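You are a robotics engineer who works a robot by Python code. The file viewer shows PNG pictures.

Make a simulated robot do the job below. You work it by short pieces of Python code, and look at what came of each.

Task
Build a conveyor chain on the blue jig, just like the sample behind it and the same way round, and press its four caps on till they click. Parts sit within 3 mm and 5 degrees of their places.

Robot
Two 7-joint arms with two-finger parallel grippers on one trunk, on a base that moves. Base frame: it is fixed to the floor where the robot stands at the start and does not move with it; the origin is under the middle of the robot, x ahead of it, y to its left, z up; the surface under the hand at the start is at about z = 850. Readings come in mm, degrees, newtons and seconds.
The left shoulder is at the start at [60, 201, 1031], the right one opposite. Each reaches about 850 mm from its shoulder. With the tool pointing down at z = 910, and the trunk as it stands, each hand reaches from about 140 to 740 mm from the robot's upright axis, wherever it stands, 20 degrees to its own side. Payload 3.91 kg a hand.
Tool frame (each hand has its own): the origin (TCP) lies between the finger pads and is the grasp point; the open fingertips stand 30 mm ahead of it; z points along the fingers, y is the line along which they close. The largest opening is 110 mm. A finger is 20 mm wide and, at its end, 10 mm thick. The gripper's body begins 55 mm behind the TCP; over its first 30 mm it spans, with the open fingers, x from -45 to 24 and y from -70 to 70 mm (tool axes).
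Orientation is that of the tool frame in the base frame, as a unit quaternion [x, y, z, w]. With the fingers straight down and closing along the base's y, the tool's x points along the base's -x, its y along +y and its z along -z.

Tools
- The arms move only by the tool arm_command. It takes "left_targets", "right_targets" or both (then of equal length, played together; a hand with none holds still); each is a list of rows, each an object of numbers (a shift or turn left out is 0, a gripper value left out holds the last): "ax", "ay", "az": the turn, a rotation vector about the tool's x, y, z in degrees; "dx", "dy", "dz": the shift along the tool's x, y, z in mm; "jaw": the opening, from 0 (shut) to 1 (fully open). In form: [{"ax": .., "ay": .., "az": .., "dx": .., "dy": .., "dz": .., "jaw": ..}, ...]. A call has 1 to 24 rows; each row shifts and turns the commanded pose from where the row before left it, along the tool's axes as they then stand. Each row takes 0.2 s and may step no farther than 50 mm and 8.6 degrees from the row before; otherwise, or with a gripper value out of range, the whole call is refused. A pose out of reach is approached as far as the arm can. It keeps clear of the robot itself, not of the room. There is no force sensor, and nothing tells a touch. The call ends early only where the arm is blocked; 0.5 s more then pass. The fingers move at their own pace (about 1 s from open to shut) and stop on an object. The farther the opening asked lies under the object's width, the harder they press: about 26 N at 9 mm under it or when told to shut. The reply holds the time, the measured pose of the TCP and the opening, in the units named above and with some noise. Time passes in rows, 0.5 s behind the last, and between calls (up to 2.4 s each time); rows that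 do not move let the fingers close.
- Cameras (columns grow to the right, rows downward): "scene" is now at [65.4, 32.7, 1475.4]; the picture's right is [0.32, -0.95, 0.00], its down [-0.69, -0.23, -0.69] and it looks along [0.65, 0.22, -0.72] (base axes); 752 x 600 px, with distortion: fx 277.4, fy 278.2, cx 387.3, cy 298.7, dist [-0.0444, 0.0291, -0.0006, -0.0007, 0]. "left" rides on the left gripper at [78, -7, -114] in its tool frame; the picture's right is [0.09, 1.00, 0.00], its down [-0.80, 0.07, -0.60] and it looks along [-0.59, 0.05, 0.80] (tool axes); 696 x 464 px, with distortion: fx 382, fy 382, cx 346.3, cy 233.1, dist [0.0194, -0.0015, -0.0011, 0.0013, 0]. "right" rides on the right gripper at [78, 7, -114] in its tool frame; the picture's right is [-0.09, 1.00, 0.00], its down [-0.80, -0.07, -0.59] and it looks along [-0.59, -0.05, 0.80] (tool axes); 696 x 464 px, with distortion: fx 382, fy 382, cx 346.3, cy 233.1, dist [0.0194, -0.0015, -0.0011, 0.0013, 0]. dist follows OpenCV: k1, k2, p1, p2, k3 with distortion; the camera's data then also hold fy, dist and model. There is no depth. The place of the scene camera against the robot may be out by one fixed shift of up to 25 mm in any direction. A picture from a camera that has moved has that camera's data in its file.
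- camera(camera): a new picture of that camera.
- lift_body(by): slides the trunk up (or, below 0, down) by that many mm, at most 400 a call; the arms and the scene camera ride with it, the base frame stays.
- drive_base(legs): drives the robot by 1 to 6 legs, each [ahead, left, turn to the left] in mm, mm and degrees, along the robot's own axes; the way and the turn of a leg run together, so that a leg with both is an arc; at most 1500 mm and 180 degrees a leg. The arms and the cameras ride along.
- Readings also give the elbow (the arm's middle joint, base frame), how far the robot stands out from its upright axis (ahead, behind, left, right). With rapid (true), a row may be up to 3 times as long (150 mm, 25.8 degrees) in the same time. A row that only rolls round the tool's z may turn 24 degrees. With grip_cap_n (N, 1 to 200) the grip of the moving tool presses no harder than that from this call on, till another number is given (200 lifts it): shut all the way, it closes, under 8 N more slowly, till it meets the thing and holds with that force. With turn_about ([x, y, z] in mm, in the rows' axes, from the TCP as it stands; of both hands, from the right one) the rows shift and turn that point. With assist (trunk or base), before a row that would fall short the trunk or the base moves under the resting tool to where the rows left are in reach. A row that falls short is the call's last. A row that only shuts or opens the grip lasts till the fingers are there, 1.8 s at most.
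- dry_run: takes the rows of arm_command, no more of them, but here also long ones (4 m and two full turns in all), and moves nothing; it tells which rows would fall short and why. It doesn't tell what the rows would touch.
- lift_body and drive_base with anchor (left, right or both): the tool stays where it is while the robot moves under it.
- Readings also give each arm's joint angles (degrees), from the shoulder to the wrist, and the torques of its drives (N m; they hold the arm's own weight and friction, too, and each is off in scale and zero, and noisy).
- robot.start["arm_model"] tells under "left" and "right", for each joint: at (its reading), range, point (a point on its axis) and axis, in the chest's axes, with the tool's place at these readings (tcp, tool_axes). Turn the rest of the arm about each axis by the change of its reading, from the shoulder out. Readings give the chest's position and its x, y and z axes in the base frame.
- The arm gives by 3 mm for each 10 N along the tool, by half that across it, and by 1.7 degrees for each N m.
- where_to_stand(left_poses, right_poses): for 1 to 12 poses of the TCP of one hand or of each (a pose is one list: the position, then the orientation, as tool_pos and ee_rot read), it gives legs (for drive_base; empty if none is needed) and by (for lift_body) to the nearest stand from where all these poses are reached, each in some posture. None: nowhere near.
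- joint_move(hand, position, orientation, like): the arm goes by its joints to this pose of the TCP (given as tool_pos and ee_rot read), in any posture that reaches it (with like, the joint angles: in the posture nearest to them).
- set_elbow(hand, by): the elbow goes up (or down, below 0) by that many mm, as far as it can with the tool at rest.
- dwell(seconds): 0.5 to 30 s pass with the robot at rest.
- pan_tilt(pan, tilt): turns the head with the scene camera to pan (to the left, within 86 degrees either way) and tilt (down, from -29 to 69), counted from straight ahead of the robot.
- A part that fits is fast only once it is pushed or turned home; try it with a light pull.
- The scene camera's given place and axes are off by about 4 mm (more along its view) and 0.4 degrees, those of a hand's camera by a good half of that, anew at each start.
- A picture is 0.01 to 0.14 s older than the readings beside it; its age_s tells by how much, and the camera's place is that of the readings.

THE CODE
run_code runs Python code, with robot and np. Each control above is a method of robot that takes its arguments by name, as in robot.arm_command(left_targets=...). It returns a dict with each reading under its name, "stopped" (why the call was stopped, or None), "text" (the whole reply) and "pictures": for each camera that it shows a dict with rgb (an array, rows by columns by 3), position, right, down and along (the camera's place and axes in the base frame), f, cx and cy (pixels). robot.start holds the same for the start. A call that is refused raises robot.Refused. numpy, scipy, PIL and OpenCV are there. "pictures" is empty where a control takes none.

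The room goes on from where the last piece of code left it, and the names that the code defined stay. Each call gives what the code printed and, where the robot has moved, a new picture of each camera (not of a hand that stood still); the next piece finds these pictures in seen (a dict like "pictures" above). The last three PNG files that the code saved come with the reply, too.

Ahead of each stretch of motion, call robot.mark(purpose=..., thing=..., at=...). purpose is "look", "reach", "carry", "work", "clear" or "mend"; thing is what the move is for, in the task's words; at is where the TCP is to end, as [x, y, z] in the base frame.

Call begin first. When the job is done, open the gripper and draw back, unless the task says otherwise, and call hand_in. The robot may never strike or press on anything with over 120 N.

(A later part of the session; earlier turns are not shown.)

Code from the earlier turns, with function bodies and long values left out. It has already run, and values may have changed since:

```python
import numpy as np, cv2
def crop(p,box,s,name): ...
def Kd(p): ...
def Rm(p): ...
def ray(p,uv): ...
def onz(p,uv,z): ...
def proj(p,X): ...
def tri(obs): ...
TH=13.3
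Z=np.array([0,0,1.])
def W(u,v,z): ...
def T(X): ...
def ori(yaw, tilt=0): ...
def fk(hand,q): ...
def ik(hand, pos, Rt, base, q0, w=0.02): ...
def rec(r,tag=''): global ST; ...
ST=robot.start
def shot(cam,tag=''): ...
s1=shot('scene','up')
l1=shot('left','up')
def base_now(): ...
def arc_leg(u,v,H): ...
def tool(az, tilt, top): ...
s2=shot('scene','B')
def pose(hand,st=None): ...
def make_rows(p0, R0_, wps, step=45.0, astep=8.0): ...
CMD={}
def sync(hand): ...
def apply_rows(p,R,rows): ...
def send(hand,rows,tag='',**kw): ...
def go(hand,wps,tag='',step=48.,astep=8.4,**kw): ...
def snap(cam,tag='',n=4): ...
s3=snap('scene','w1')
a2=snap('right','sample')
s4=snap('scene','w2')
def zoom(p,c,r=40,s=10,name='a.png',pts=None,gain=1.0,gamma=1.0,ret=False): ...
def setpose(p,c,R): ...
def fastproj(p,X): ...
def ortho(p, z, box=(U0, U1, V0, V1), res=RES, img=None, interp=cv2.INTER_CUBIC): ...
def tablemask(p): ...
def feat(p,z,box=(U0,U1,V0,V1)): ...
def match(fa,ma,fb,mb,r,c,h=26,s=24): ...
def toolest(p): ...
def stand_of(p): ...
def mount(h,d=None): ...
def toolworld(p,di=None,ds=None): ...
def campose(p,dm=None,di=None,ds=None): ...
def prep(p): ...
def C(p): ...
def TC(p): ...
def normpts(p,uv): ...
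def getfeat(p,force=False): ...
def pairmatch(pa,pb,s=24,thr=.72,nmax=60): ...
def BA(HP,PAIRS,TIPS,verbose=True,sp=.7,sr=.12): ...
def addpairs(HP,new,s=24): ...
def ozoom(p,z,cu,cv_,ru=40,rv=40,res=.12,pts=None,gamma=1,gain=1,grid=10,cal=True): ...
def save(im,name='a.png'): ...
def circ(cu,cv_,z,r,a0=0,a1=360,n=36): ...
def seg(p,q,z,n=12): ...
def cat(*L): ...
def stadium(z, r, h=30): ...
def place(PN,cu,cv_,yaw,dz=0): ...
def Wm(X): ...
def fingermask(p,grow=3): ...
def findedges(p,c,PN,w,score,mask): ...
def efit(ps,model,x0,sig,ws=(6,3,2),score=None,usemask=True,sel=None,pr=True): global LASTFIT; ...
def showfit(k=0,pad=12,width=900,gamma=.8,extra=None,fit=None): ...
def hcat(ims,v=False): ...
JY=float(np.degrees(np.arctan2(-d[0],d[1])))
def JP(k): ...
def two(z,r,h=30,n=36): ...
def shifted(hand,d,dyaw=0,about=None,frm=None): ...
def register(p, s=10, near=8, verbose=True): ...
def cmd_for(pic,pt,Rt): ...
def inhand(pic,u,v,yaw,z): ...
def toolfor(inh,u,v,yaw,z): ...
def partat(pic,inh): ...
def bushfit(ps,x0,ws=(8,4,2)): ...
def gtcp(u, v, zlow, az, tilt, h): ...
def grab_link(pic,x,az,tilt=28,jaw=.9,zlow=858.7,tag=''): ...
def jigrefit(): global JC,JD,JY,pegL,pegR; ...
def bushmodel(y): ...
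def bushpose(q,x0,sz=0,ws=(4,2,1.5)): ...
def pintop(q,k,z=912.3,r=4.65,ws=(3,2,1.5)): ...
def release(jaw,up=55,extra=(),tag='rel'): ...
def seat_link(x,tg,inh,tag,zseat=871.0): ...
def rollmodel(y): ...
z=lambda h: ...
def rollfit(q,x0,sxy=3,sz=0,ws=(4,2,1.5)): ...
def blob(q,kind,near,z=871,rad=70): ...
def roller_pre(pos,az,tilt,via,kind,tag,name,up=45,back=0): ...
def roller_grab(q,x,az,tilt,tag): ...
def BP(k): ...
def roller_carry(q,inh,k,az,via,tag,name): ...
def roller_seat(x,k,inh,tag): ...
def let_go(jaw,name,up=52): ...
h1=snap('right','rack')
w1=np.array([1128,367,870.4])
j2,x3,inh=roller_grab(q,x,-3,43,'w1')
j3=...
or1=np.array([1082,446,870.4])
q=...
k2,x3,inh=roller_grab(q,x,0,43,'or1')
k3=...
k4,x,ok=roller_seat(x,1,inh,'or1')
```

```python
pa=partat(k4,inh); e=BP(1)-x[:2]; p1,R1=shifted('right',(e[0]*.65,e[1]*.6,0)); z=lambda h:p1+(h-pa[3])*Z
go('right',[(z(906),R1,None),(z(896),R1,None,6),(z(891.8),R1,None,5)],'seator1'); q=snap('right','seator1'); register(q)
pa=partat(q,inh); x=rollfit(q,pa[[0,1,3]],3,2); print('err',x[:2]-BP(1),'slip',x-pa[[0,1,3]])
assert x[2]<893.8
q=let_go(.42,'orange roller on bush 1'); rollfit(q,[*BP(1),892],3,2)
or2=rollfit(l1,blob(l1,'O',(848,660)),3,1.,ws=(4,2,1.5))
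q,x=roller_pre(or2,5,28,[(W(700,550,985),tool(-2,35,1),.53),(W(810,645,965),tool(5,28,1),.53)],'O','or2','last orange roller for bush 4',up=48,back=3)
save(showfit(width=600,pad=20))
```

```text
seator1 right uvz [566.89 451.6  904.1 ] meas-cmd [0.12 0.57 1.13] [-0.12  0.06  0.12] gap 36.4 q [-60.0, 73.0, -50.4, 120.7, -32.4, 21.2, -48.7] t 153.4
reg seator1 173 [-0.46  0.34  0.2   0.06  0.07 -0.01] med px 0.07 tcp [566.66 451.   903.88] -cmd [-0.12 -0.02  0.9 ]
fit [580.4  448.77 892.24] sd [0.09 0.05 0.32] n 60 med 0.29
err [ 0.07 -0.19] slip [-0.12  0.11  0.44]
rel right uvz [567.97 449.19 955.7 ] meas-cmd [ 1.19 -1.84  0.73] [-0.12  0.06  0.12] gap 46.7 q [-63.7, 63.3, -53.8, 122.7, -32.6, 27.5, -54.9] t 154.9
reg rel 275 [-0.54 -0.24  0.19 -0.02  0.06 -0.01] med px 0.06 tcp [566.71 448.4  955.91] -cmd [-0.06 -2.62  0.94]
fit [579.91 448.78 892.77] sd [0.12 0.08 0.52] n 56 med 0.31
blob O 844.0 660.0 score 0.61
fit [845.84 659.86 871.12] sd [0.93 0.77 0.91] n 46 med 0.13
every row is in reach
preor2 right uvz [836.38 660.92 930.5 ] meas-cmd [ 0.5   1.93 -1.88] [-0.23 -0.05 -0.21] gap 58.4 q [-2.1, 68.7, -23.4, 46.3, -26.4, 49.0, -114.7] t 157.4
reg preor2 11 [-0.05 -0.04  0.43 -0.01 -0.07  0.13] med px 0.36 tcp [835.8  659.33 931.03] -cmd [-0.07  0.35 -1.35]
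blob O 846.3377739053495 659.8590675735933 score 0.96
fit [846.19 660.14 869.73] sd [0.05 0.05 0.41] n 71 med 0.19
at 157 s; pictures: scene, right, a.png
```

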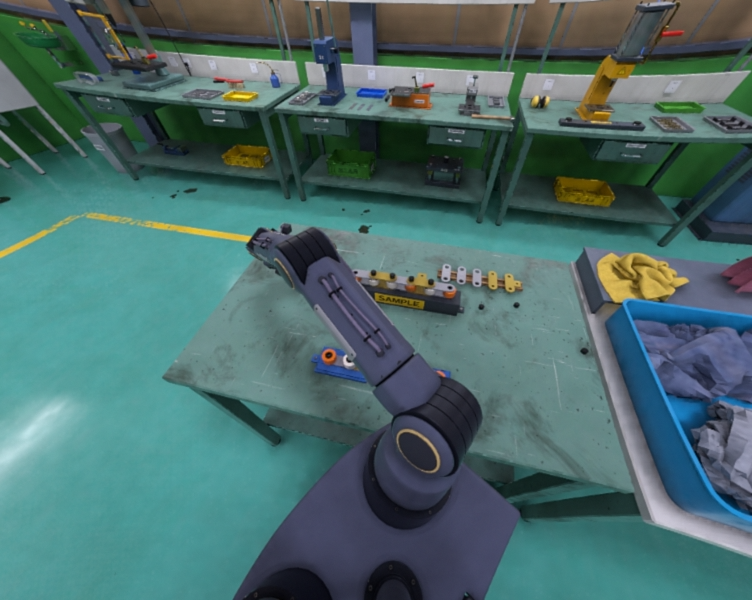

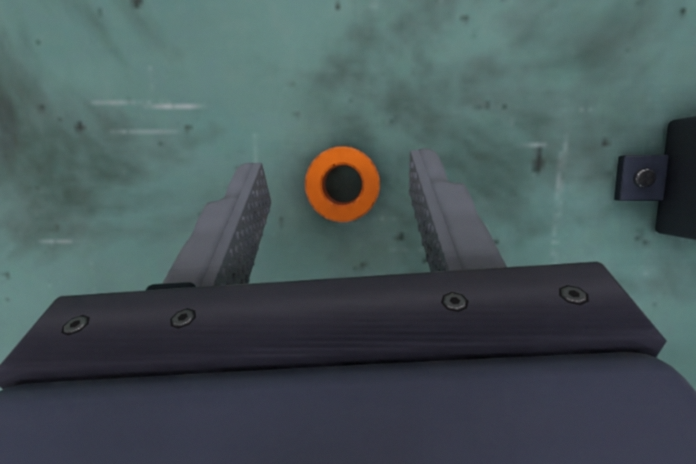

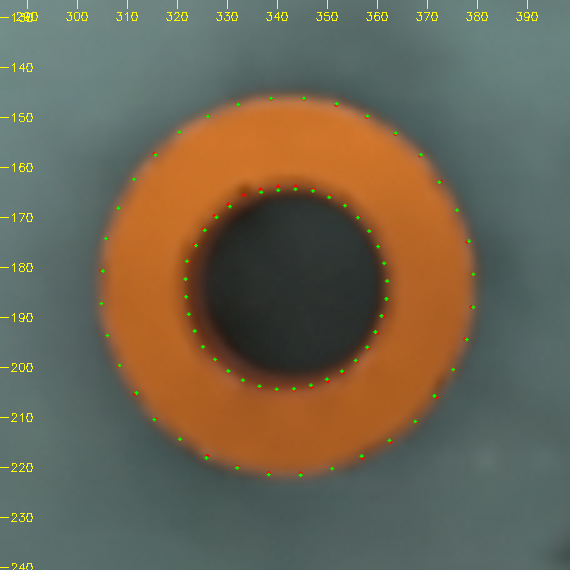

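```python
x[2]=870.4
m2,x3,inh=roller_grab(q,x,5,28,'or2')
m3,x=roller_carry(m2,inh,4,-52,lambda ph,Rh:[(W(770,570,985),tool(-8,28,1),None),(W(670,400,995),tool(-38,28,1),None),(ph+W(18,30,52),Rh,None)],'or2','orange roller onto bush 4')
save(showfit(width=600,pad=20,gamma=.6,extra=[proj(C(m3),Wm(circ(*BP(4),899,7.7)[0])),proj(C(m3),Wm(circ(*BP(4),912.3,4.7)[0]))]),'b.png')
assert np.linalg.norm(x[:2]-BP(4))<3
m4,x,ok=roller_seat(x,4,inh,'or2');print(ok)
```

```text
downor2 right uvz [839.45 661.73 885.  ] meas-cmd [ 0.16  2.55 -0.53] [ 0.   -0.01 -0.17] gap 58.4 q [0.0, 73.5, -23.3, 44.4, -26.7, 45.6, -113.2] t 158.8
reg downor2 47 [ 0.43 -0.46  0.64  0.02 -0.02  0.13] med px 0.2 tcp [839.28 659.43 885.57] -cmd [-0.01  0.25  0.04]
fit [846.13 659.98 869.96] sd [0.04 0.04 0.25] n 70 med 0.19
gripor2 right uvz [839.13 662.12 886.8 ] meas-cmd [-0.16  2.93  1.27] [-0.11 -0.03 -0.2 ] gap 36.3 q [-0.1, 73.4, -23.3, 44.5, -26.7, 45.7, -113.2] t 159.6
reg gripor2 86 [ 0.64 -1.39 -0.36 -0.02 -0.04  0.09] med px 0.14 tcp [838.85 659.5  886.98] -cmd [-0.44  0.32  1.45]
fit [846.1  660.18 870.06] sd [0.04 0.05 0.27] n 60 med 0.2
every row is in reach
hovor2 right uvz [576.77 275.61 940.8 ] meas-cmd [-1.18  0.93  1.83] [0.06 0.06 0.04] gap 36.0 q [-44.8, 42.9, -57.7, 140.1, -29.5, 23.5, -43.5] t 163.3
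reg hovor2 182 [-0.05 -0.04  0.08  0.03 -0.16  0.02] med px 0.08 tcp [577.14 274.74 940.98] -cmd [-0.81  0.06  2.01]
fit [581.76 269.08 924.06] sd [0.04 0.04 0.  ] n 60 med 0.12
err [-0.27 -0.2 ] slip [ 0.03 -0.01] tilt [0.02 0.21]
insor2 right uvz [577.4  275.66 926.5 ] meas-cmd [-0.77  0.81  2.59] [0.04 0.1  0.18] gap 36.0 q [-41.8, 46.6, -55.8, 139.9, -29.3, 19.5, -42.6] t 164.9
reg insor2 179 [ 0.39  0.39 -0.33  0.01 -0.14 -0.02] med px 0.09 tcp [578.34 274.31 926.08] -cmd [ 0.16 -0.54  2.17]
fit [583.   268.7  908.83] sd [0.04 0.05 0.3 ] n 59 med 0.18
err [ 0.98 -0.58] slip [ 0.09  0.03 -0.32]
seator2 right uvz [577.33 275.37 907.3 ] meas-cmd [-0.25  0.17  0.94] [ 0.03 -0.28  0.2 ] gap 36.0 q [-39.1, 51.2, -53.6, 139.5, -28.6, 15.4, -41.0] t 165.8
reg seator2 189 [-0.38 -0.3   0.57 -0.02  0.   -0.06] med px 0.07 tcp [577.62 274.24 908.71] -cmd [ 0.04 -0.96  2.35]
fit [582.29 268.43 891.55] sd [0.07 0.07 0.36] n 52 med 0.53
err [ 0.26 -0.85] slip [ 0.07 -0.13 -0.25]
True
at 166 s; pictures: scene, right, b.png
```

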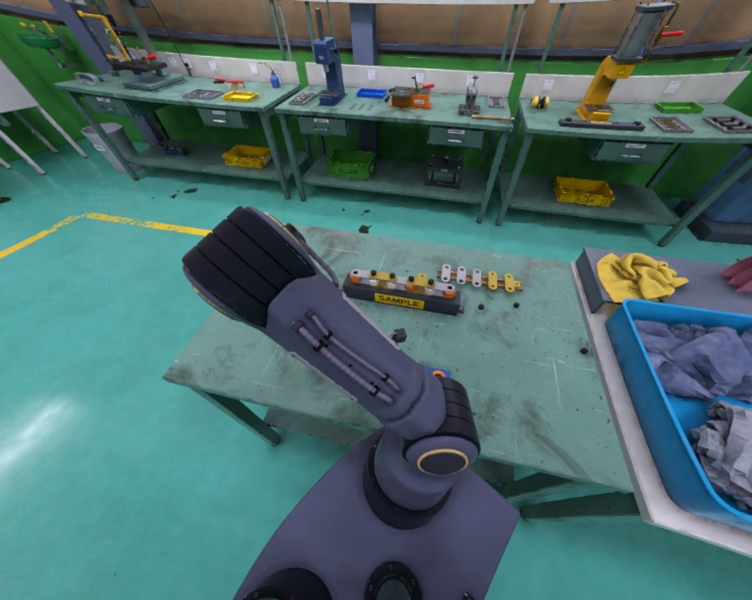

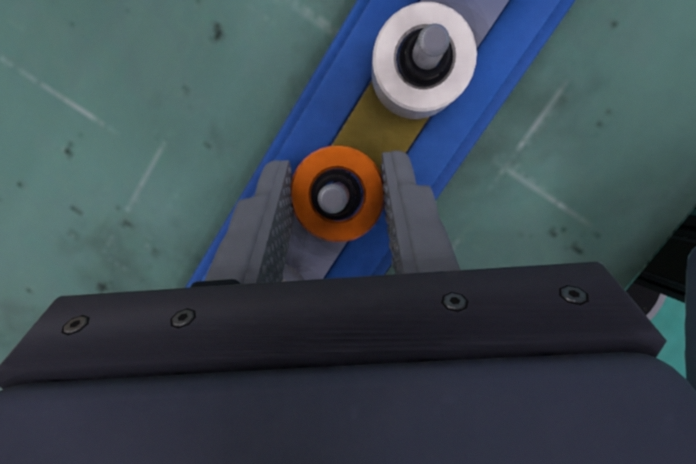

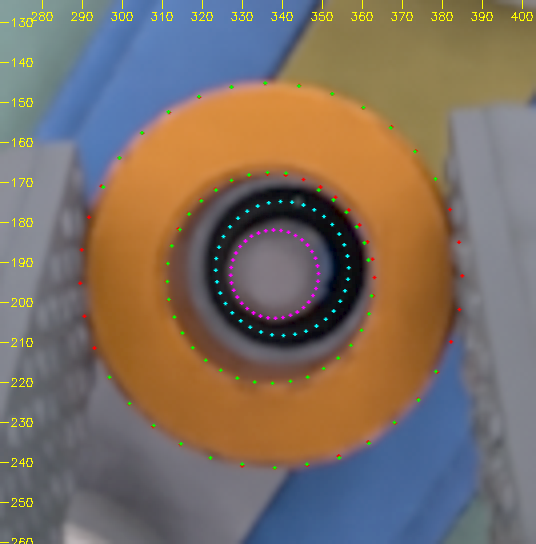

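```python
p0,R0_=CMD['right']
rel=[(p0,R0_,.42),(p0+22*Z,R0_,.42,25),(p0+52*Z,R0_,.42),(W(600,285,1030),tool(-30,28,1),.42)]
robot.mark(purpose='clear',thing='orange roller on bush 4',at=list(map(float,rel[-1][0])))
go('right',rel,'rel'); n1=snap('right','chain'); register(n1)
RP={}
for k in range(1,7):
    try: RP[k]=rollfit(n1,[*BP(k),892.5],2,1); print(k,RP[k][:2]-JP(k))
    except Exception as e: print(k,e)
def platemodel(y,rh): return place(cat(stadium(y[3],15.05),two(y[3],rh)),*y[:3])
PL={}
for n,v,rh in (('g1',163,8),('g2',108.5,8),('g3',54,8),('y1',-.3,5.3),('y2',-57.5,5.3)):
    PL[n]=efit([h1,a2] if n[0]=='g' else [h1],lambda y:platemodel(y,y[4]),[1001.5,v,JY-90,869.5,rh],[3,3,3,3,1],ws=(4,2,1.5))
print(T(ST['chest position']))
cp=T(ST['chest position'])
for dv in (-110,):
    b=(*W(cp[0],cp[1]+dv,0)[:2],base_now()[2],1130)
    for n in PL:
        q_,e=ik('right',gtcp(*PL[n][:2],861.5,JY,28,9),tool(JY,28,1),b,np.array([54,53,2,57,-33,21,-157.])); print(n,q_,round(e,1))
```

```text
rel right uvz [ 600.87  284.5  1030.7 ] meas-cmd [ 0.87 -0.5   0.7 ] [0.03 0.29 0.11] gap 46.2 q [-75.2, 16.1, -81.4, 139.8, -48.3, 44.6, -56.6] t 168.1
reg chain 274 [-0.49 -0.03  0.09 -0.    0.02  0.04] med px 0.05 tcp [ 600.69  283.36 1030.78] -cmd [ 0.69 -1.64  0.78]
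numpy/_core/fromnumeric.py:3860: RuntimeWarning: Mean of empty slice.
  return _methods._mean(a, axis=axis, dtype=dtype,
numpy/_core/_methods.py:144: RuntimeWarning: invalid value encountered in scalar divide
  ret = ret.dtype.type(ret / rcount)
fit [580.32 448.97 892.5 ] sd [2. 2. 1.] n 0 med nan
1 [-0.13  0.2 ]
fit [581.26 388.97 892.5 ] sd [2. 2. 1.] n 0 med nan
2 [0.15 0.2 ]
fit [581.81 328.27 893.24] sd [0.11 0.17 0.71] n 65 med 0.3
3 [ 0.05 -0.51]
fit [582.46 268.52 893.66] sd [0.11 0.12 0.79] n 56 med 0.47
4 [ 0.04 -0.26]
fit [583.37 208.97 893.88] sd [0.09 0.17 0.67] n 60 med 0.15
5 [0.29 0.19]
fit [583.34 149.08 892.95] sd [0.09 0.27 0.62] n 64 med 0.18
6 [-0.39  0.3 ]
fit [1000.78  164.09  -89.35  867.26    7.89] sd [0.39 0.12 0.71 1.08 0.06] n 84 med 0.09
fit [1001.37  109.05  -89.25  866.94    7.77] sd [0.09 0.22 0.47 0.2  0.06] n 89 med 0.14
fit [1001.89   54.17  -89.25  867.34    7.82] sd [0.08 0.04 0.1  0.23 0.04] n 157 med 0.09
fit [1002.53   -0.74  -89.31  867.44    5.02] sd [0.11 0.07 0.09 0.42 0.05] n 144 med 0.1
fit [1003.37  -58.83  -89.29  867.05    5.05] sd [0.11 0.16 0.1  0.43 0.05] n 128 med 0.09
[ 191.37  206.62 1128.5 ]
g1 [  42.37   45.55  -10.53   75.62  -33.15   19.12 -140.93] 0.0
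g2 [  51.03   42.92   -5.97   78.03  -32.18   16.89 -148.06] 0.0
g3 [  61.4    41.32    0.76   78.77  -31.14   16.11 -156.11] 0.0
y1 [  72.67   41.06    8.89   77.81  -29.68   16.76 -165.07] 0.0
y2 [  85.74   42.71   20.35   74.9   -32.11   19.56 -172.  ] 0.0
at 168 s; pictures: scene, right
```

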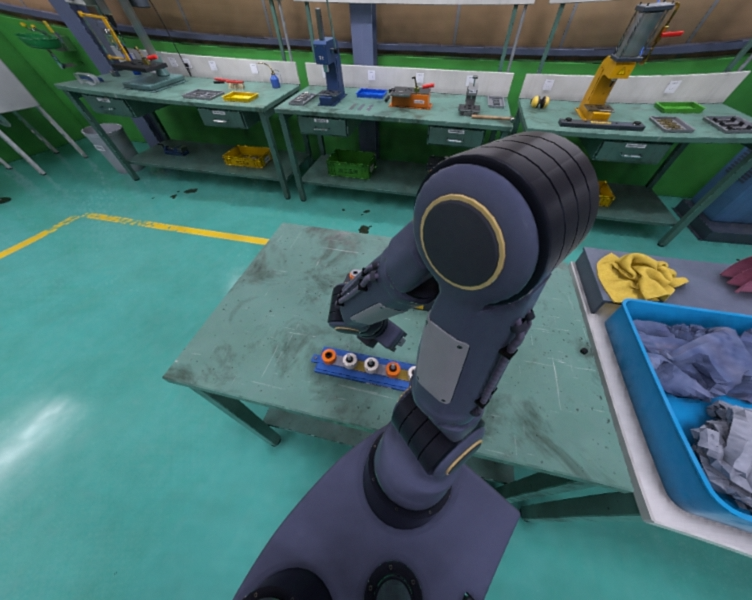

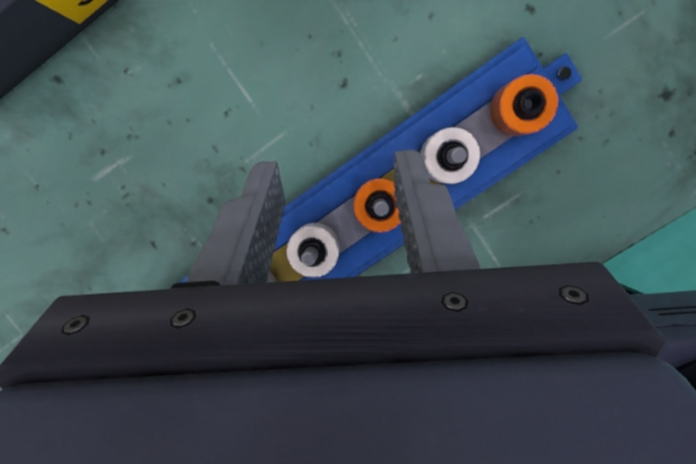

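```python
az=PL['g1'][2]+90; Rg=tool(az,28,1); g=gtcp(*PL['g1'][:2],858.7,az,28,9)
robot.mark(purpose='reach',thing='first grey inner plate',at=list(map(float,g)))
H=np.radians(base_now()[2]-TH)
r=rec(robot.drive_base(legs=[[float(-110*np.sin(H)),float(-110*np.cos(H)),0.]]));print(T(ST['chest position']),base_now(),r['stopped'])
sync('right');sync('left')
n2=snap('right','D0'); register(n2); CMD['right']=toolworld(n2)
wps=[(W(780,165,1035),tool(-10,28,1),.4),(W(935,164,1020),Rg,.4),(g+W(-4,0,45),Rg,.4,38)]
t=robot.dry_run(right_targets=make_rows(*CMD['right'],wps+[(g,Rg,None)],step=300,astep=30))['text'];print(t)
for n in ('g2','g3','y1'):
    gg=gtcp(*PL[n][:2],858.7,az,28,9); print(n,robot.dry_run(right_targets=make_rows(*CMD['right'],[(W(780,120,1035),tool(-10,28,1),.4),(gg+W(-40,0,100),Rg,None),(gg,Rg,None)],step=100,astep=30))['text'])
```

```text
[ 192.54   95.98 1129.6 ] (165.4, 137.1, 74.7, 1129.6) None
reg D0 211 [-0.66 -2.03 -0.21  0.    0.03 -0.09] med px 0.05 tcp [ 601.14  172.73 1030.89] -cmd [-0.34 -1.36  0.49]
every row is in reach
g2 every row is in reach
g3 every row is in reach
y1 every row is in reach
at 170 s; pictures: scene, right, left
```

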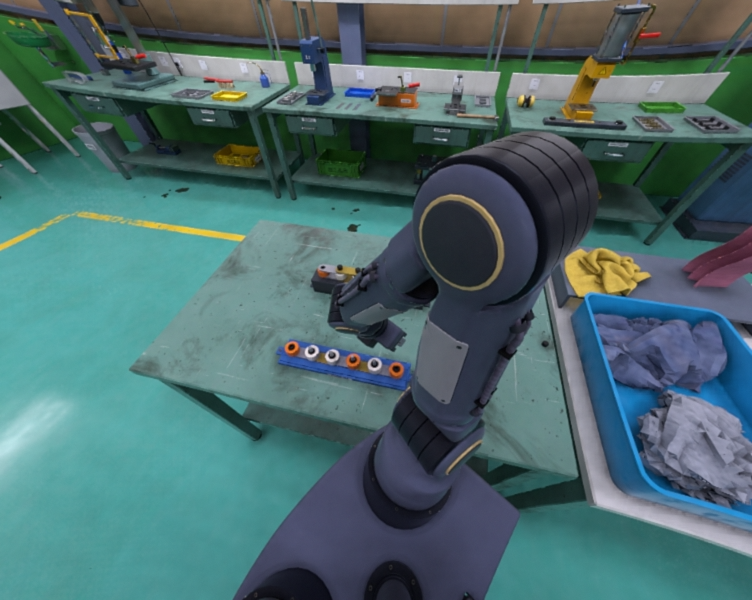

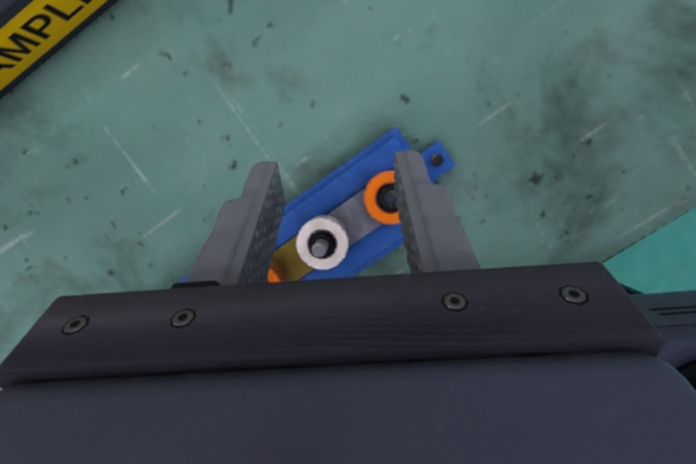

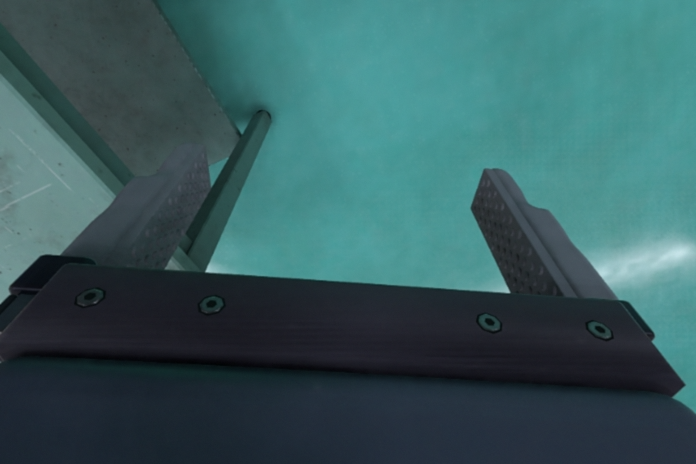

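```python
def boxpts(xr,yr,zr,n=12):
    P_=[];t=np.linspace(0,1,n)
    for a in xr:
        for b in yr: P_+= [[a,b,zr[0]+s*(zr[1]-zr[0])] for s in t]
        for c in zr: P_+= [[a,yr[0]+s*(yr[1]-yr[0]),c] for s in t]
    for b in yr:
        for c in zr: P_+= [[xr[0]+s*(xr[1]-xr[0]),b,c] for s in t]
    return np.array(P_,float)
def ov(s,hand,st,r=42,sc=9):
    pt,Rt=pose(hand,st); B=proj(s,pt+Rt.apply(boxpts((-45,24),(-70,70),(-85,-55)))); A=proj(s,pt+Rt.apply([[0,0,z] for z in range(-205,31,10)])); Cc=proj(s,pt+Rt.apply([78,7,-114]))
    return zoom(s,proj(s,pt+Rt.apply([0,0,-90])),r,sc,pts=[B,A,Cc],gamma=.6,ret=True)
save(hcat([hcat([ov(s4,'right',s4['st']),ov(s3,'right',s3['st'],54,7)]),hcat([ov(s2,'right',s2['st'],95,4),ov(s1,'left',s1['st'],63,6)])],True))
```

```text
at 170 s; pictures: a.png
```

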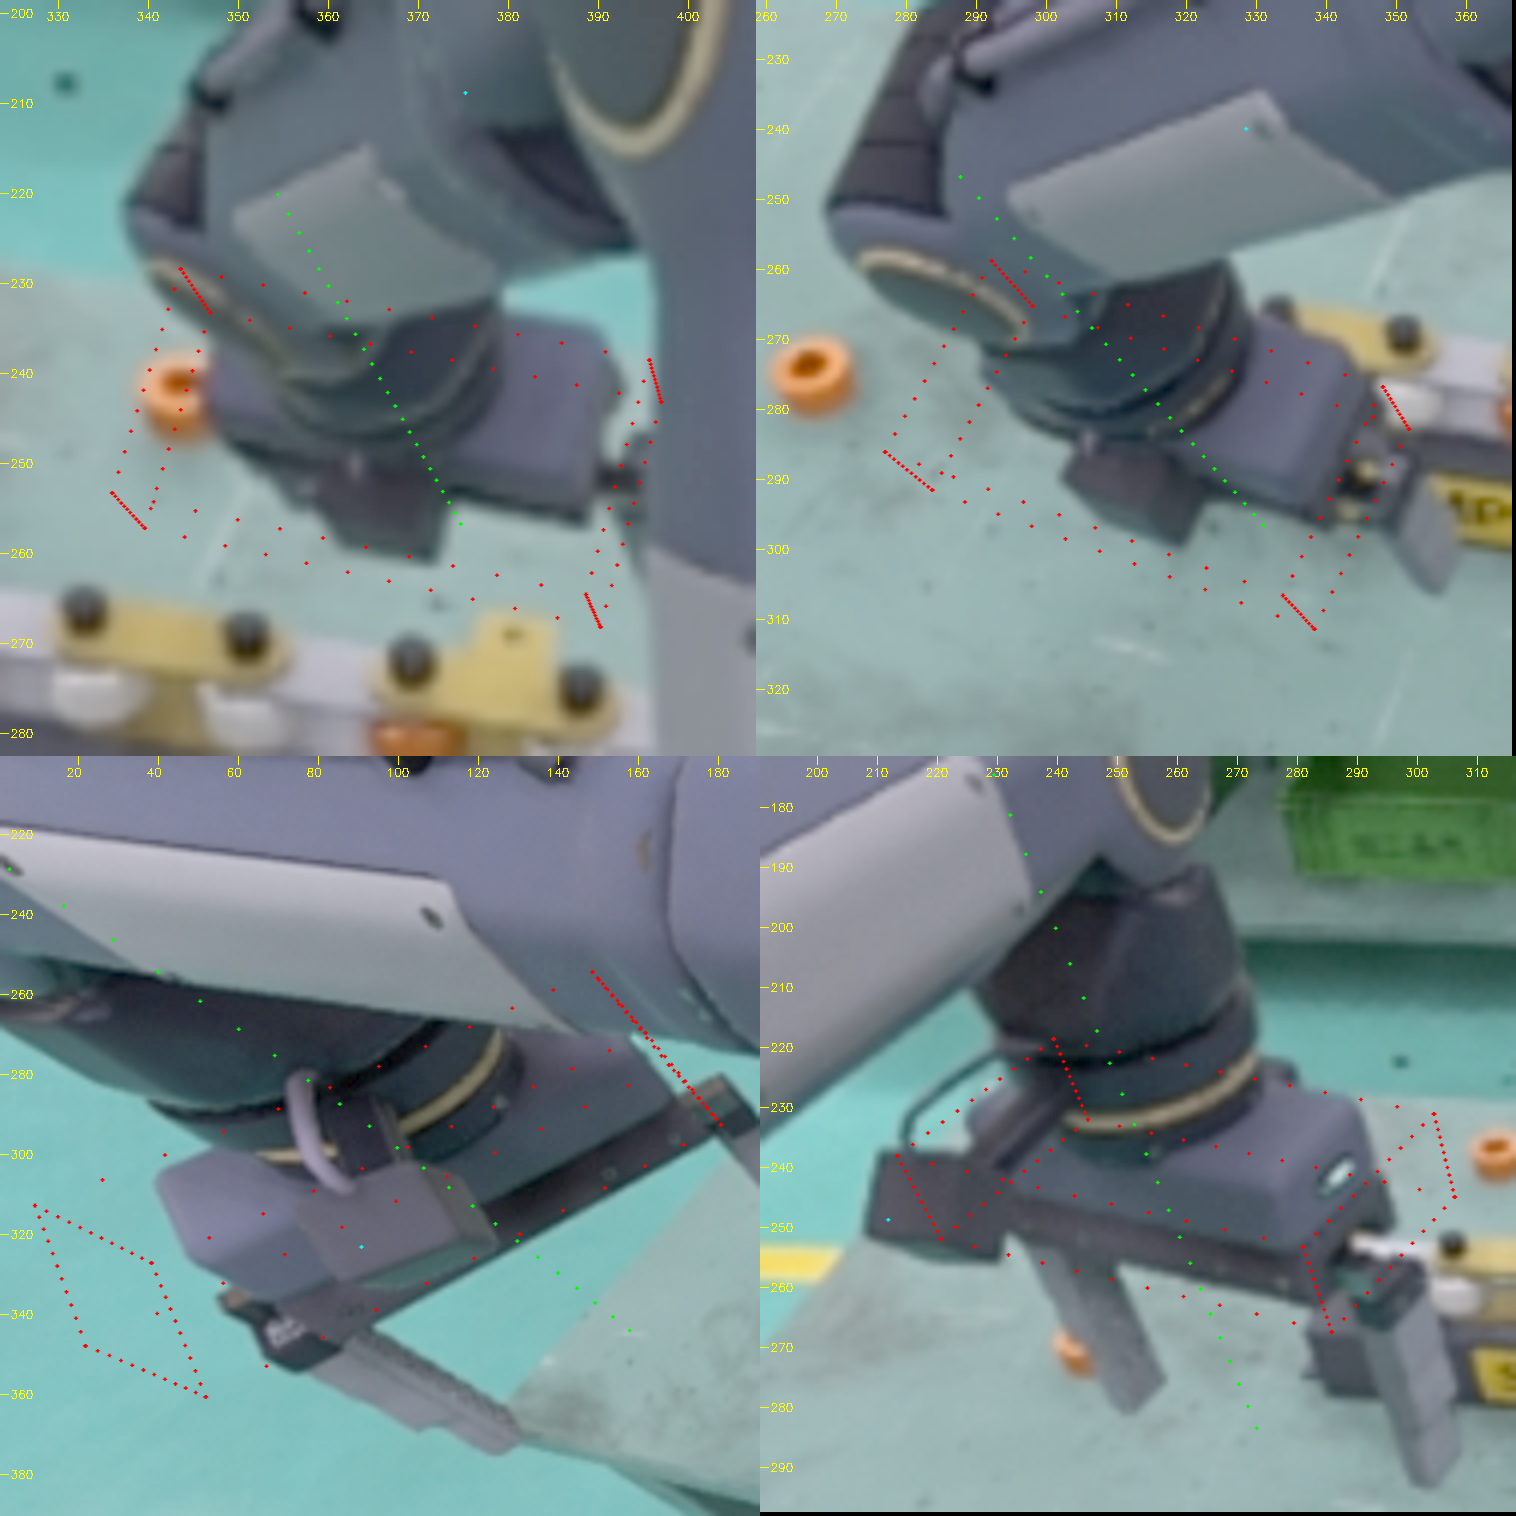

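```python
go('right',wps,'preg1'); o1=snap('right','preg1'); register(o1)
def platefit(q,x0,rh,sz=0,ws=(4,2,1.5),sxy=3):
    return efit(q,lambda y:platemodel(y,rh),x0[:4],[sxy,sxy,3,sz],ws=ws)
x=efit([o1],lambda y:platemodel(y,y[4]),PL['g1'],[3,3,3,3,1],ws=(4,2,1.5))
save(showfit(width=800,pad=20),'b.png')
save(np.hstack([ozoom(o1,862,1001,150,55,62,.16,gamma=.8),ozoom(h1,862,1001,-50,55,62,.16,gamma=.8)]))
```

```text
preg1 right uvz [988.09 164.71 934.1 ] meas-cmd [ 0.32  0.72 -0.78] [ 0.13 -0.08 -0.19] gap 43.7 q [35.0, 40.8, -19.9, 77.9, -16.3, 20.9, -154.0] t 173.0
reg preg1 73 [-0.22 -0.74 -0.49 -0.   -0.14  0.06] med px 0.15 tcp [987.25 164.59 935.08] -cmd [-0.53  0.61  0.19]
fit [1000.74  164.46  -89.3   866.64    7.95] sd [0.04 0.03 0.06 0.19 0.03] n 144 med 0.1
at 173 s; pictures: scene, right, b.png, a.png
```

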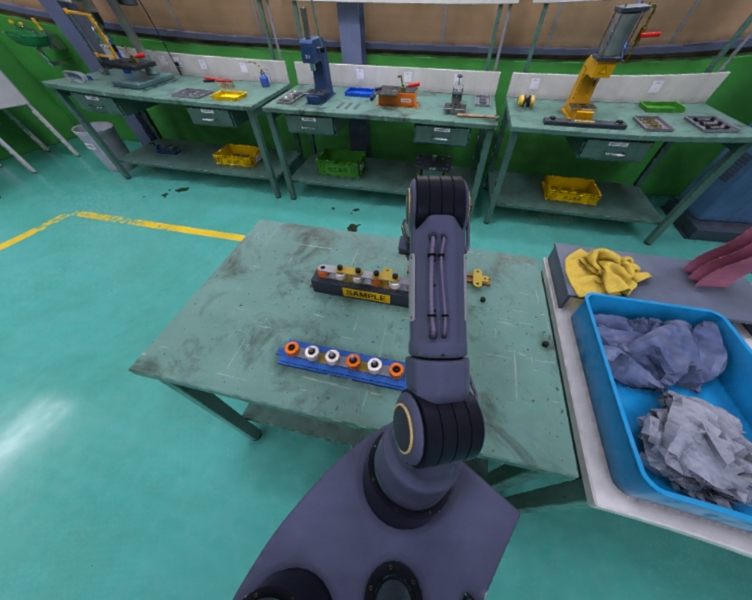

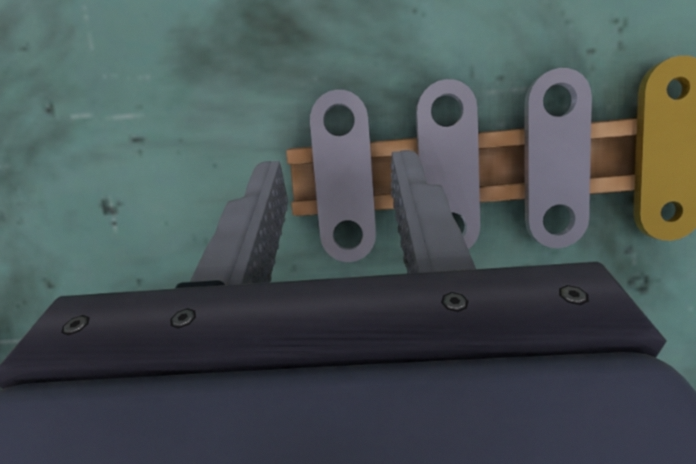

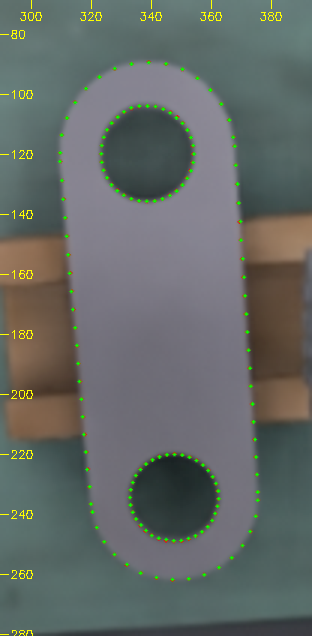

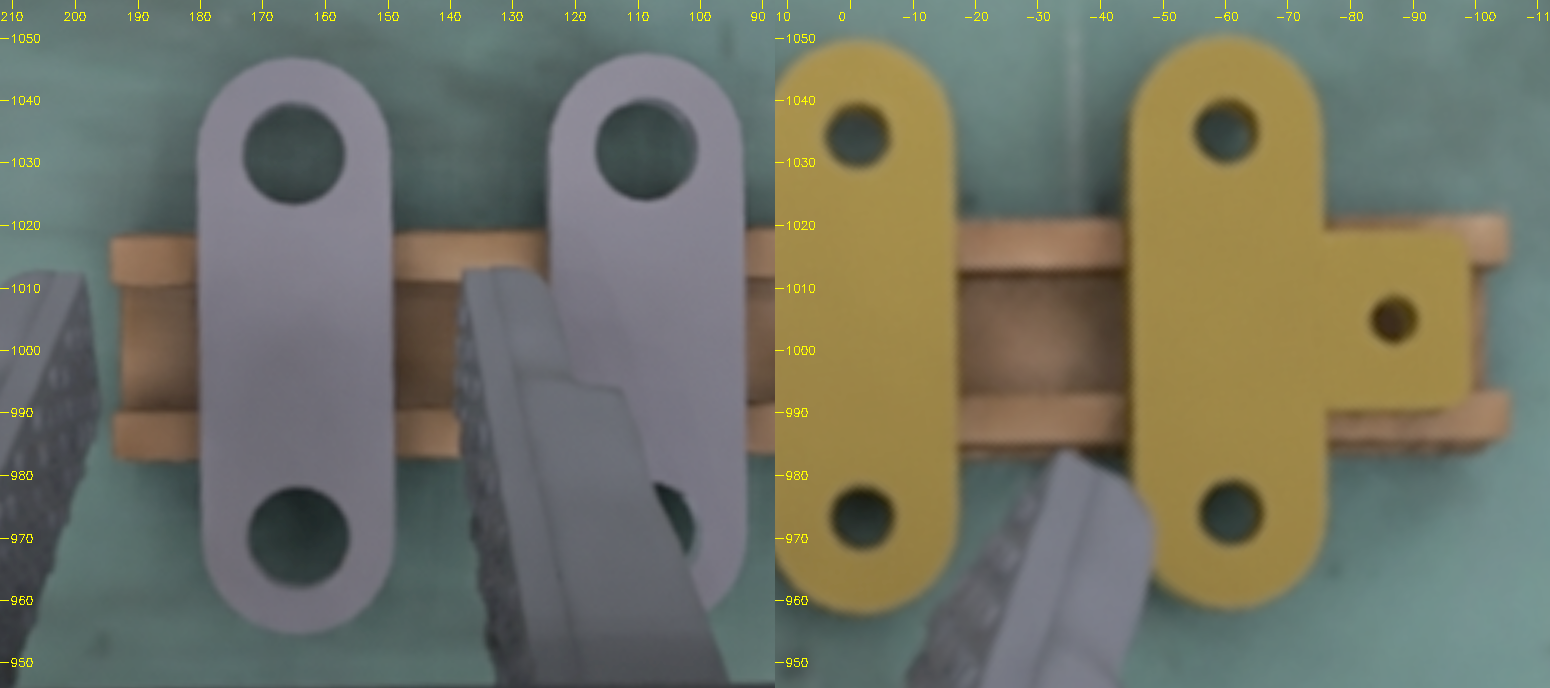

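```python
def plate_grab(q,x,rh,tag,jaw=.4,w=30):
    az=x[2]+90; Rg=tool(az,28,1); g=gtcp(*x[:2],x[3]-8.8,az,28,8.5); p1,R1=cmd_for(q,g,Rg)
    go('right',[(p1+20*Z,R1,jaw,30),(p1,R1,jaw,10)],'down'+tag); q=snap('right','down'+tag); register(q)
    x2=platefit(q,x,rh,1.)
    pt=T(toolworld(q)[0]); print('tcp err',pt-T(g))
    assert np.linalg.norm(x2[:2]-x[:2])<1.5,'moved'
    assert abs(pt[2]-g[2])<2.5,'height'
    go('right',[(p1,R1,(w-13)/110)],'grip'+tag); q=snap('right','grip'+tag); register(q)
    x3=platefit(q,x2,rh,1.)
    assert abs(ST['right_finger_gap']-w+1)<2.5,'gap'
    return q,x3,inhand(q,*x3[:4])
o2,x3,inh=plate_grab(o1,x,7.95,'g1')
save(showfit(width=800,pad=30),'b.png')
```

```text
downg1 right uvz [993.68 164.   887.8 ] meas-cmd [ 0.91  0.25 -1.03] [ 0.08  0.29 -0.07] gap 43.7 q [37.6, 46.9, -18.8, 75.1, -16.4, 17.9, -153.3] t 174.1
reg downg1 44 [-1.04 -0.3   0.19 -0.02 -0.13 -0.01] med px 0.19 tcp [992.84 163.92 888.67] -cmd [ 0.07  0.17 -0.16]
fit [1000.7   164.48  -89.3   866.81] sd [0.04 0.03 0.06 0.17] n 118 med 0.15
tcp err [ 0.6  -0.43 -0.35]
gripg1 right uvz [993.04 164.77 889.2 ] meas-cmd [0.27 1.02 0.37] [-0.01  0.28 -0.21] gap 29.3 q [37.5, 46.8, -18.8, 75.0, -16.5, 18.1, -153.3] t 174.8
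reg gripg1 54 [ 0.51 -0.48  0.12  0.02 -0.11  0.05] med px 0.16 tcp [992.7  164.03 889.21] -cmd [-0.07  0.28  0.38]
fit [1000.79  164.03  -89.31  866.63] sd [0.04 0.03 0.06 0.19] n 95 med 0.14
at 175 s; pictures: scene, right, b.png
```

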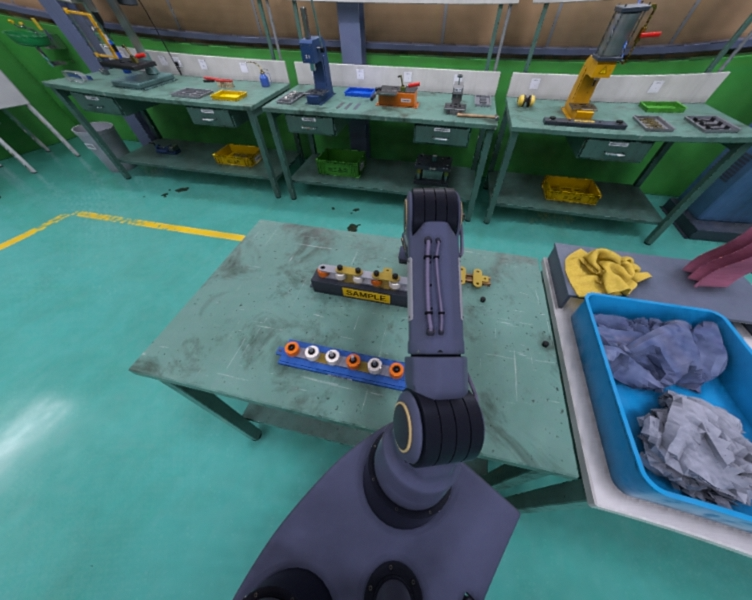

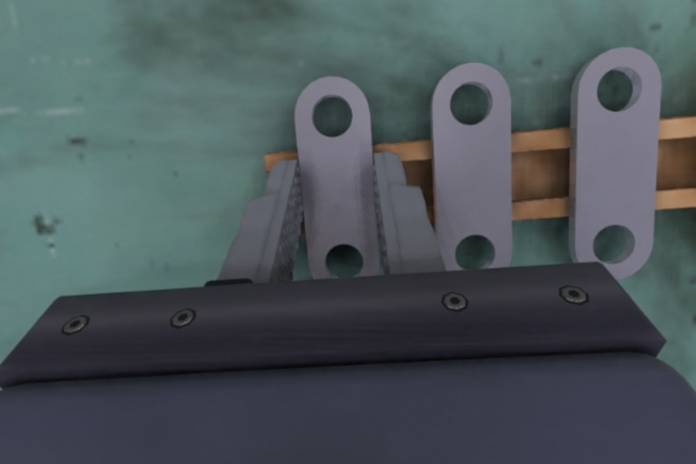

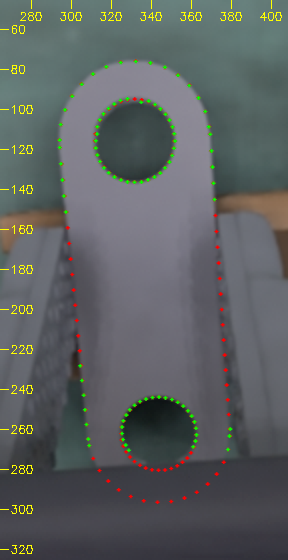

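```python
def plate_carry(q,inh,tg,yaw,ztop,via,rh,tag,name,drop=22):
    ph,Rh=cmd_for(q,*toolfor(inh,*tg,yaw,ztop)); p0,R0_=CMD['right']
    wps=[(p0+W(0,0,12),R0_,None),(p0+W(0,0,55),R0_,None)]+via(ph,Rh,R0_)+[(ph+14*Z,Rh,None,36),(ph,Rh,None,14)]
    t=robot.dry_run(right_targets=make_rows(*CMD['right'],wps+[(ph-drop*Z,Rh,None)],step=300,astep=30))['text']; print(t)
    assert t.startswith('every row')
    robot.mark(purpose='carry',thing=name,at=list(map(float,ph-drop*Z)))
    go('right',wps,'hov'+tag); q=snap('right','hov'+tag); register(q)
    pa=partat(q,inh); pa[2]=yaw+(pa[2]-yaw+180)%360-180
    x=platefit(q,pa,rh,0); print('err',x[:2]-tg,x[2]-yaw,'slip',x[:3]-pa[:3],'tilt',pa[4:])
    return q,x
tg=np.array([580.7,418.75]); yaw=.7-180
o3,x=plate_carry(o2,inh,tg,yaw,921.5,lambda ph,Rh,R0_:[(W(960,180,1015),R0_,None),(W(800,270,1025),tool(-35,28,1),None),(ph+W(35,-20,50),tool(-82,28,1),None)],7.95,'g1','grey inner plate onto bushes 1 and 2')
ex=lambda q,ks:[proj(C(q),Wm(np.vstack([circ(*JP(k),899,7.7)[0] for k in ks]))),proj(C(q),Wm(np.vstack([circ(*JP(k),912.3,4.7)[0] for k in ks if 1<k<6])))]
save(showfit(width=1100,pad=30,gamma=.6,extra=ex(o3,(1,2,3))),'b.png')
```

```text
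every row is in reach
hovg1 right uvz [577.89 428.55 945.9 ] meas-cmd [-2.89  1.99  2.2 ] [ 0.15  0.15 -0.15] gap 29.1 q [-31.8, 63.8, -43.2, 78.6, 6.7, 74.3, -28.8] t 178.9
reg hovg1 192 [ 0.12 -0.57 -0.18  0.   -0.1  -0.06] med px 0.07 tcp [578.99 428.25 945.56] -cmd [-1.79  1.68  1.86]
fit [ 579.12  420.24 -179.46  922.97] sd [0.03 0.04 0.07 0.  ] n 93 med 0.19
err [-1.58  1.49] -0.15641637100725347 slip [ 0.05  0.06 -0.03] tilt [ 0.27 -0.05]
at 179 s; pictures: scene, right, b.png
```

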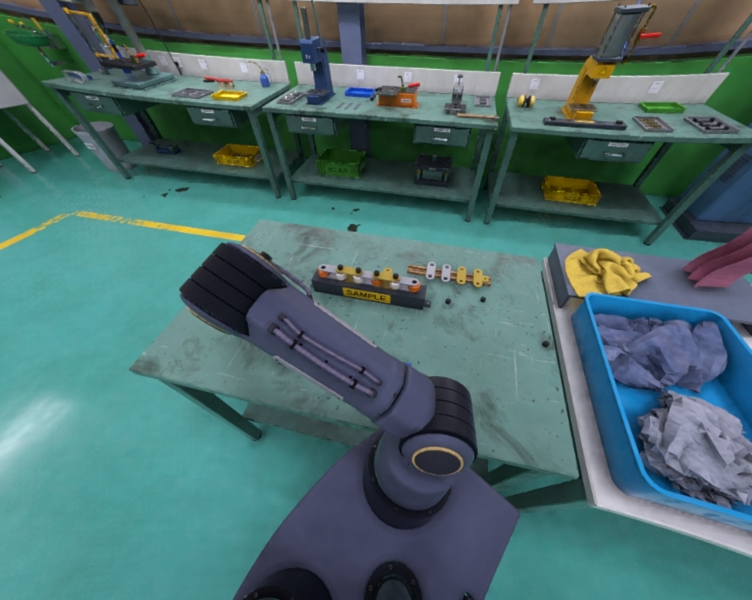

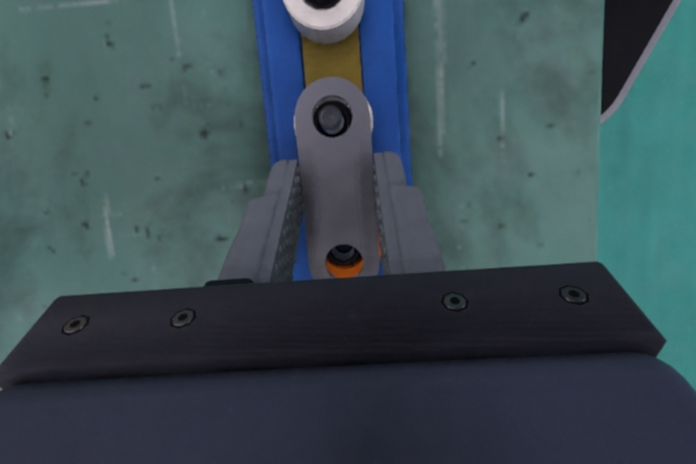

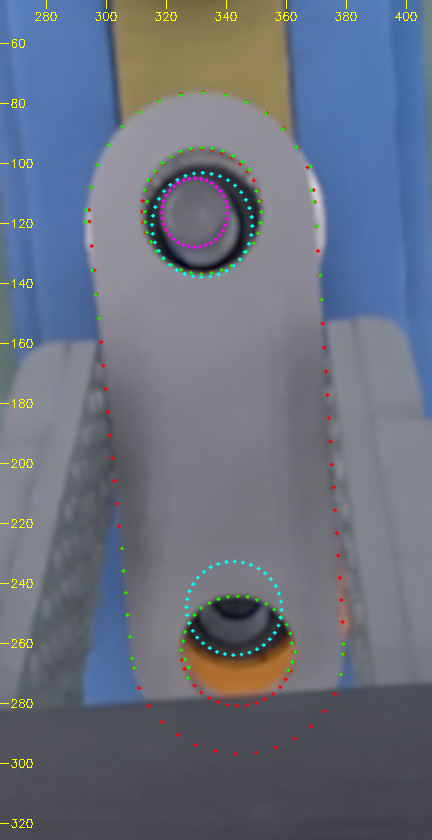

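```python
def plate_step(x,tg,yaw,inh,rh,zs,tag,gain=.85,sz=0):
    e=tg-x[:2]; p1,R1=shifted('right',(e[0]*gain,e[1]*gain,0),(yaw-x[2])*gain,x[:2]); z=lambda h:p1+(h-x[3])*Z
    go('right',[(z(h),R1,None,s) for h,s in zs],tag); q=snap('right',tag); register(q)
    pa=partat(q,inh); pa[2]=yaw+(pa[2]-yaw+180)%360-180
    x=platefit(q,pa,rh,sz); print('err',x[:2]-tg,x[2]-yaw,'z',x[3].round(2),'slip',x[:4]-pa[:4],'tilt',pa[4:])
    return q,x
o4,x=plate_step(x,tg,yaw,inh,7.95,[(919,9),(906.3,7)],'lowg1')
save(showfit(width=1100,pad=30,gamma=.6,extra=ex(o4,(1,2,3))),'b.png')
```

```text
lowg1 right uvz [582.34 425.65 927.3 ] meas-cmd [0.24 0.35 0.27] [-0.11 -0.04  0.1 ] gap 29.1 q [-31.0, 65.9, -43.5, 78.8, 7.7, 72.1, -29.9] t 180.8
reg lowg1 190 [-0.86 -0.31 -0.06  0.06 -0.    0.03] med px 0.08 tcp [582.06 425.66 927.55] -cmd [-0.04  0.36  0.53]
fit [ 582.29  417.64 -178.93  904.99] sd [0.03 0.04 0.06 0.  ] n 93 med 0.14
err [ 1.59 -1.11] 0.36642861912625335 z 904.99 slip [ 0.07  0.12 -0.05  0.  ] tilt [0.26 0.12]
at 181 s; pictures: scene, right, b.png
```

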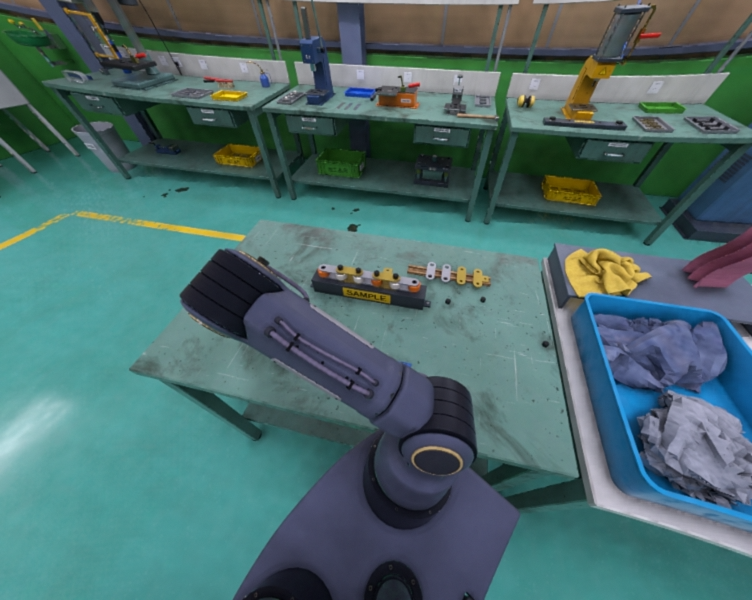

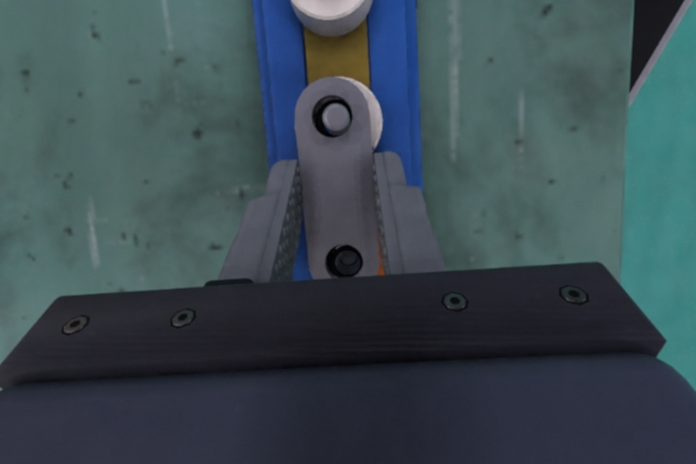

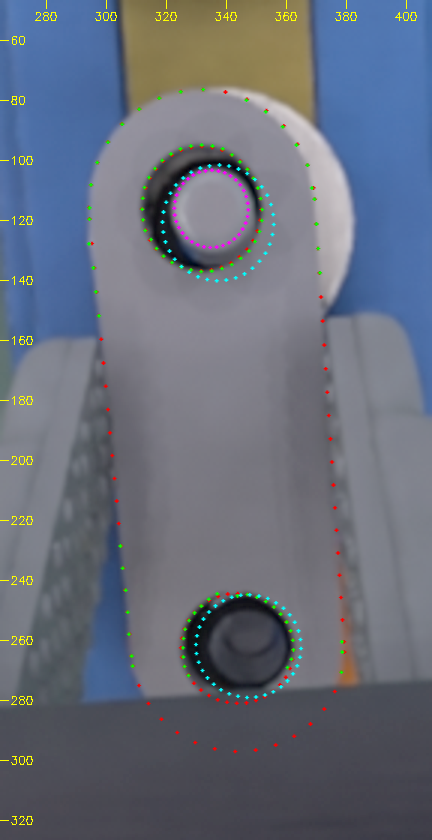

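```python
o5,x=plate_step(x,tg,yaw,inh,7.95,[(905.2,9)],'trimg1',gain=.85)
if np.linalg.norm(x[:2]-tg)<.8 and abs(x[2]-yaw)<.5:
    o6,x=plate_step(x,tg,yaw,inh,7.95,[(898.8,2.2)],'seatg1',gain=.5,sz=1.5)
    save(showfit(width=1100,pad=30,gamma=.6,extra=ex(o6,(1,2,3))),'b.png')
```

```text
trimg1 right uvz [580.86 427.23 928.9 ] meas-cmd [0.07 0.98 1.66] [-0.09  0.02 -0.03] gap 29.1 q [-31.0, 66.0, -43.5, 78.5, 7.9, 72.5, -29.5] t 181.4
reg trimg1 208 [ 0.52 -0.53 -0.15 -0.02 -0.06 -0.08] med px 0.08 tcp [581.2  426.45 927.81] -cmd [0.41 0.2  0.57]
fit [ 581.36  418.35 -179.45  905.26] sd [0.03 0.04 0.07 0.  ] n 89 med 0.18
err [ 0.66 -0.4 ] -0.15238586756686345 z 905.26 slip [ 0.08  0.08 -0.05  0.  ] tilt [0.26 0.2 ]
seatg1 right uvz [580.13 427.61 921.3 ] meas-cmd [-0.32  1.17  0.52] [-0.09  0.02 -0.11] gap 29.1 q [-30.5, 66.7, -43.2, 78.3, 8.0, 72.0, -29.4] t 182.1
reg seatg1 214 [ 0.14 -0.09  0.03 -0.   -0.07 -0.04] med px 0.09 tcp [581.32 427.1  921.78] -cmd [0.87 0.66 1.  ]
fit [ 581.45  419.07 -179.42  899.07] sd [0.03 0.04 0.06 0.2 ] n 95 med 0.13
err [0.75 0.32] -0.11997619019865624 z 899.07 slip [ 0.04  0.14 -0.03 -0.16] tilt [0.29 0.2 ]
at 182 s; pictures: scene, right, b.png
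```

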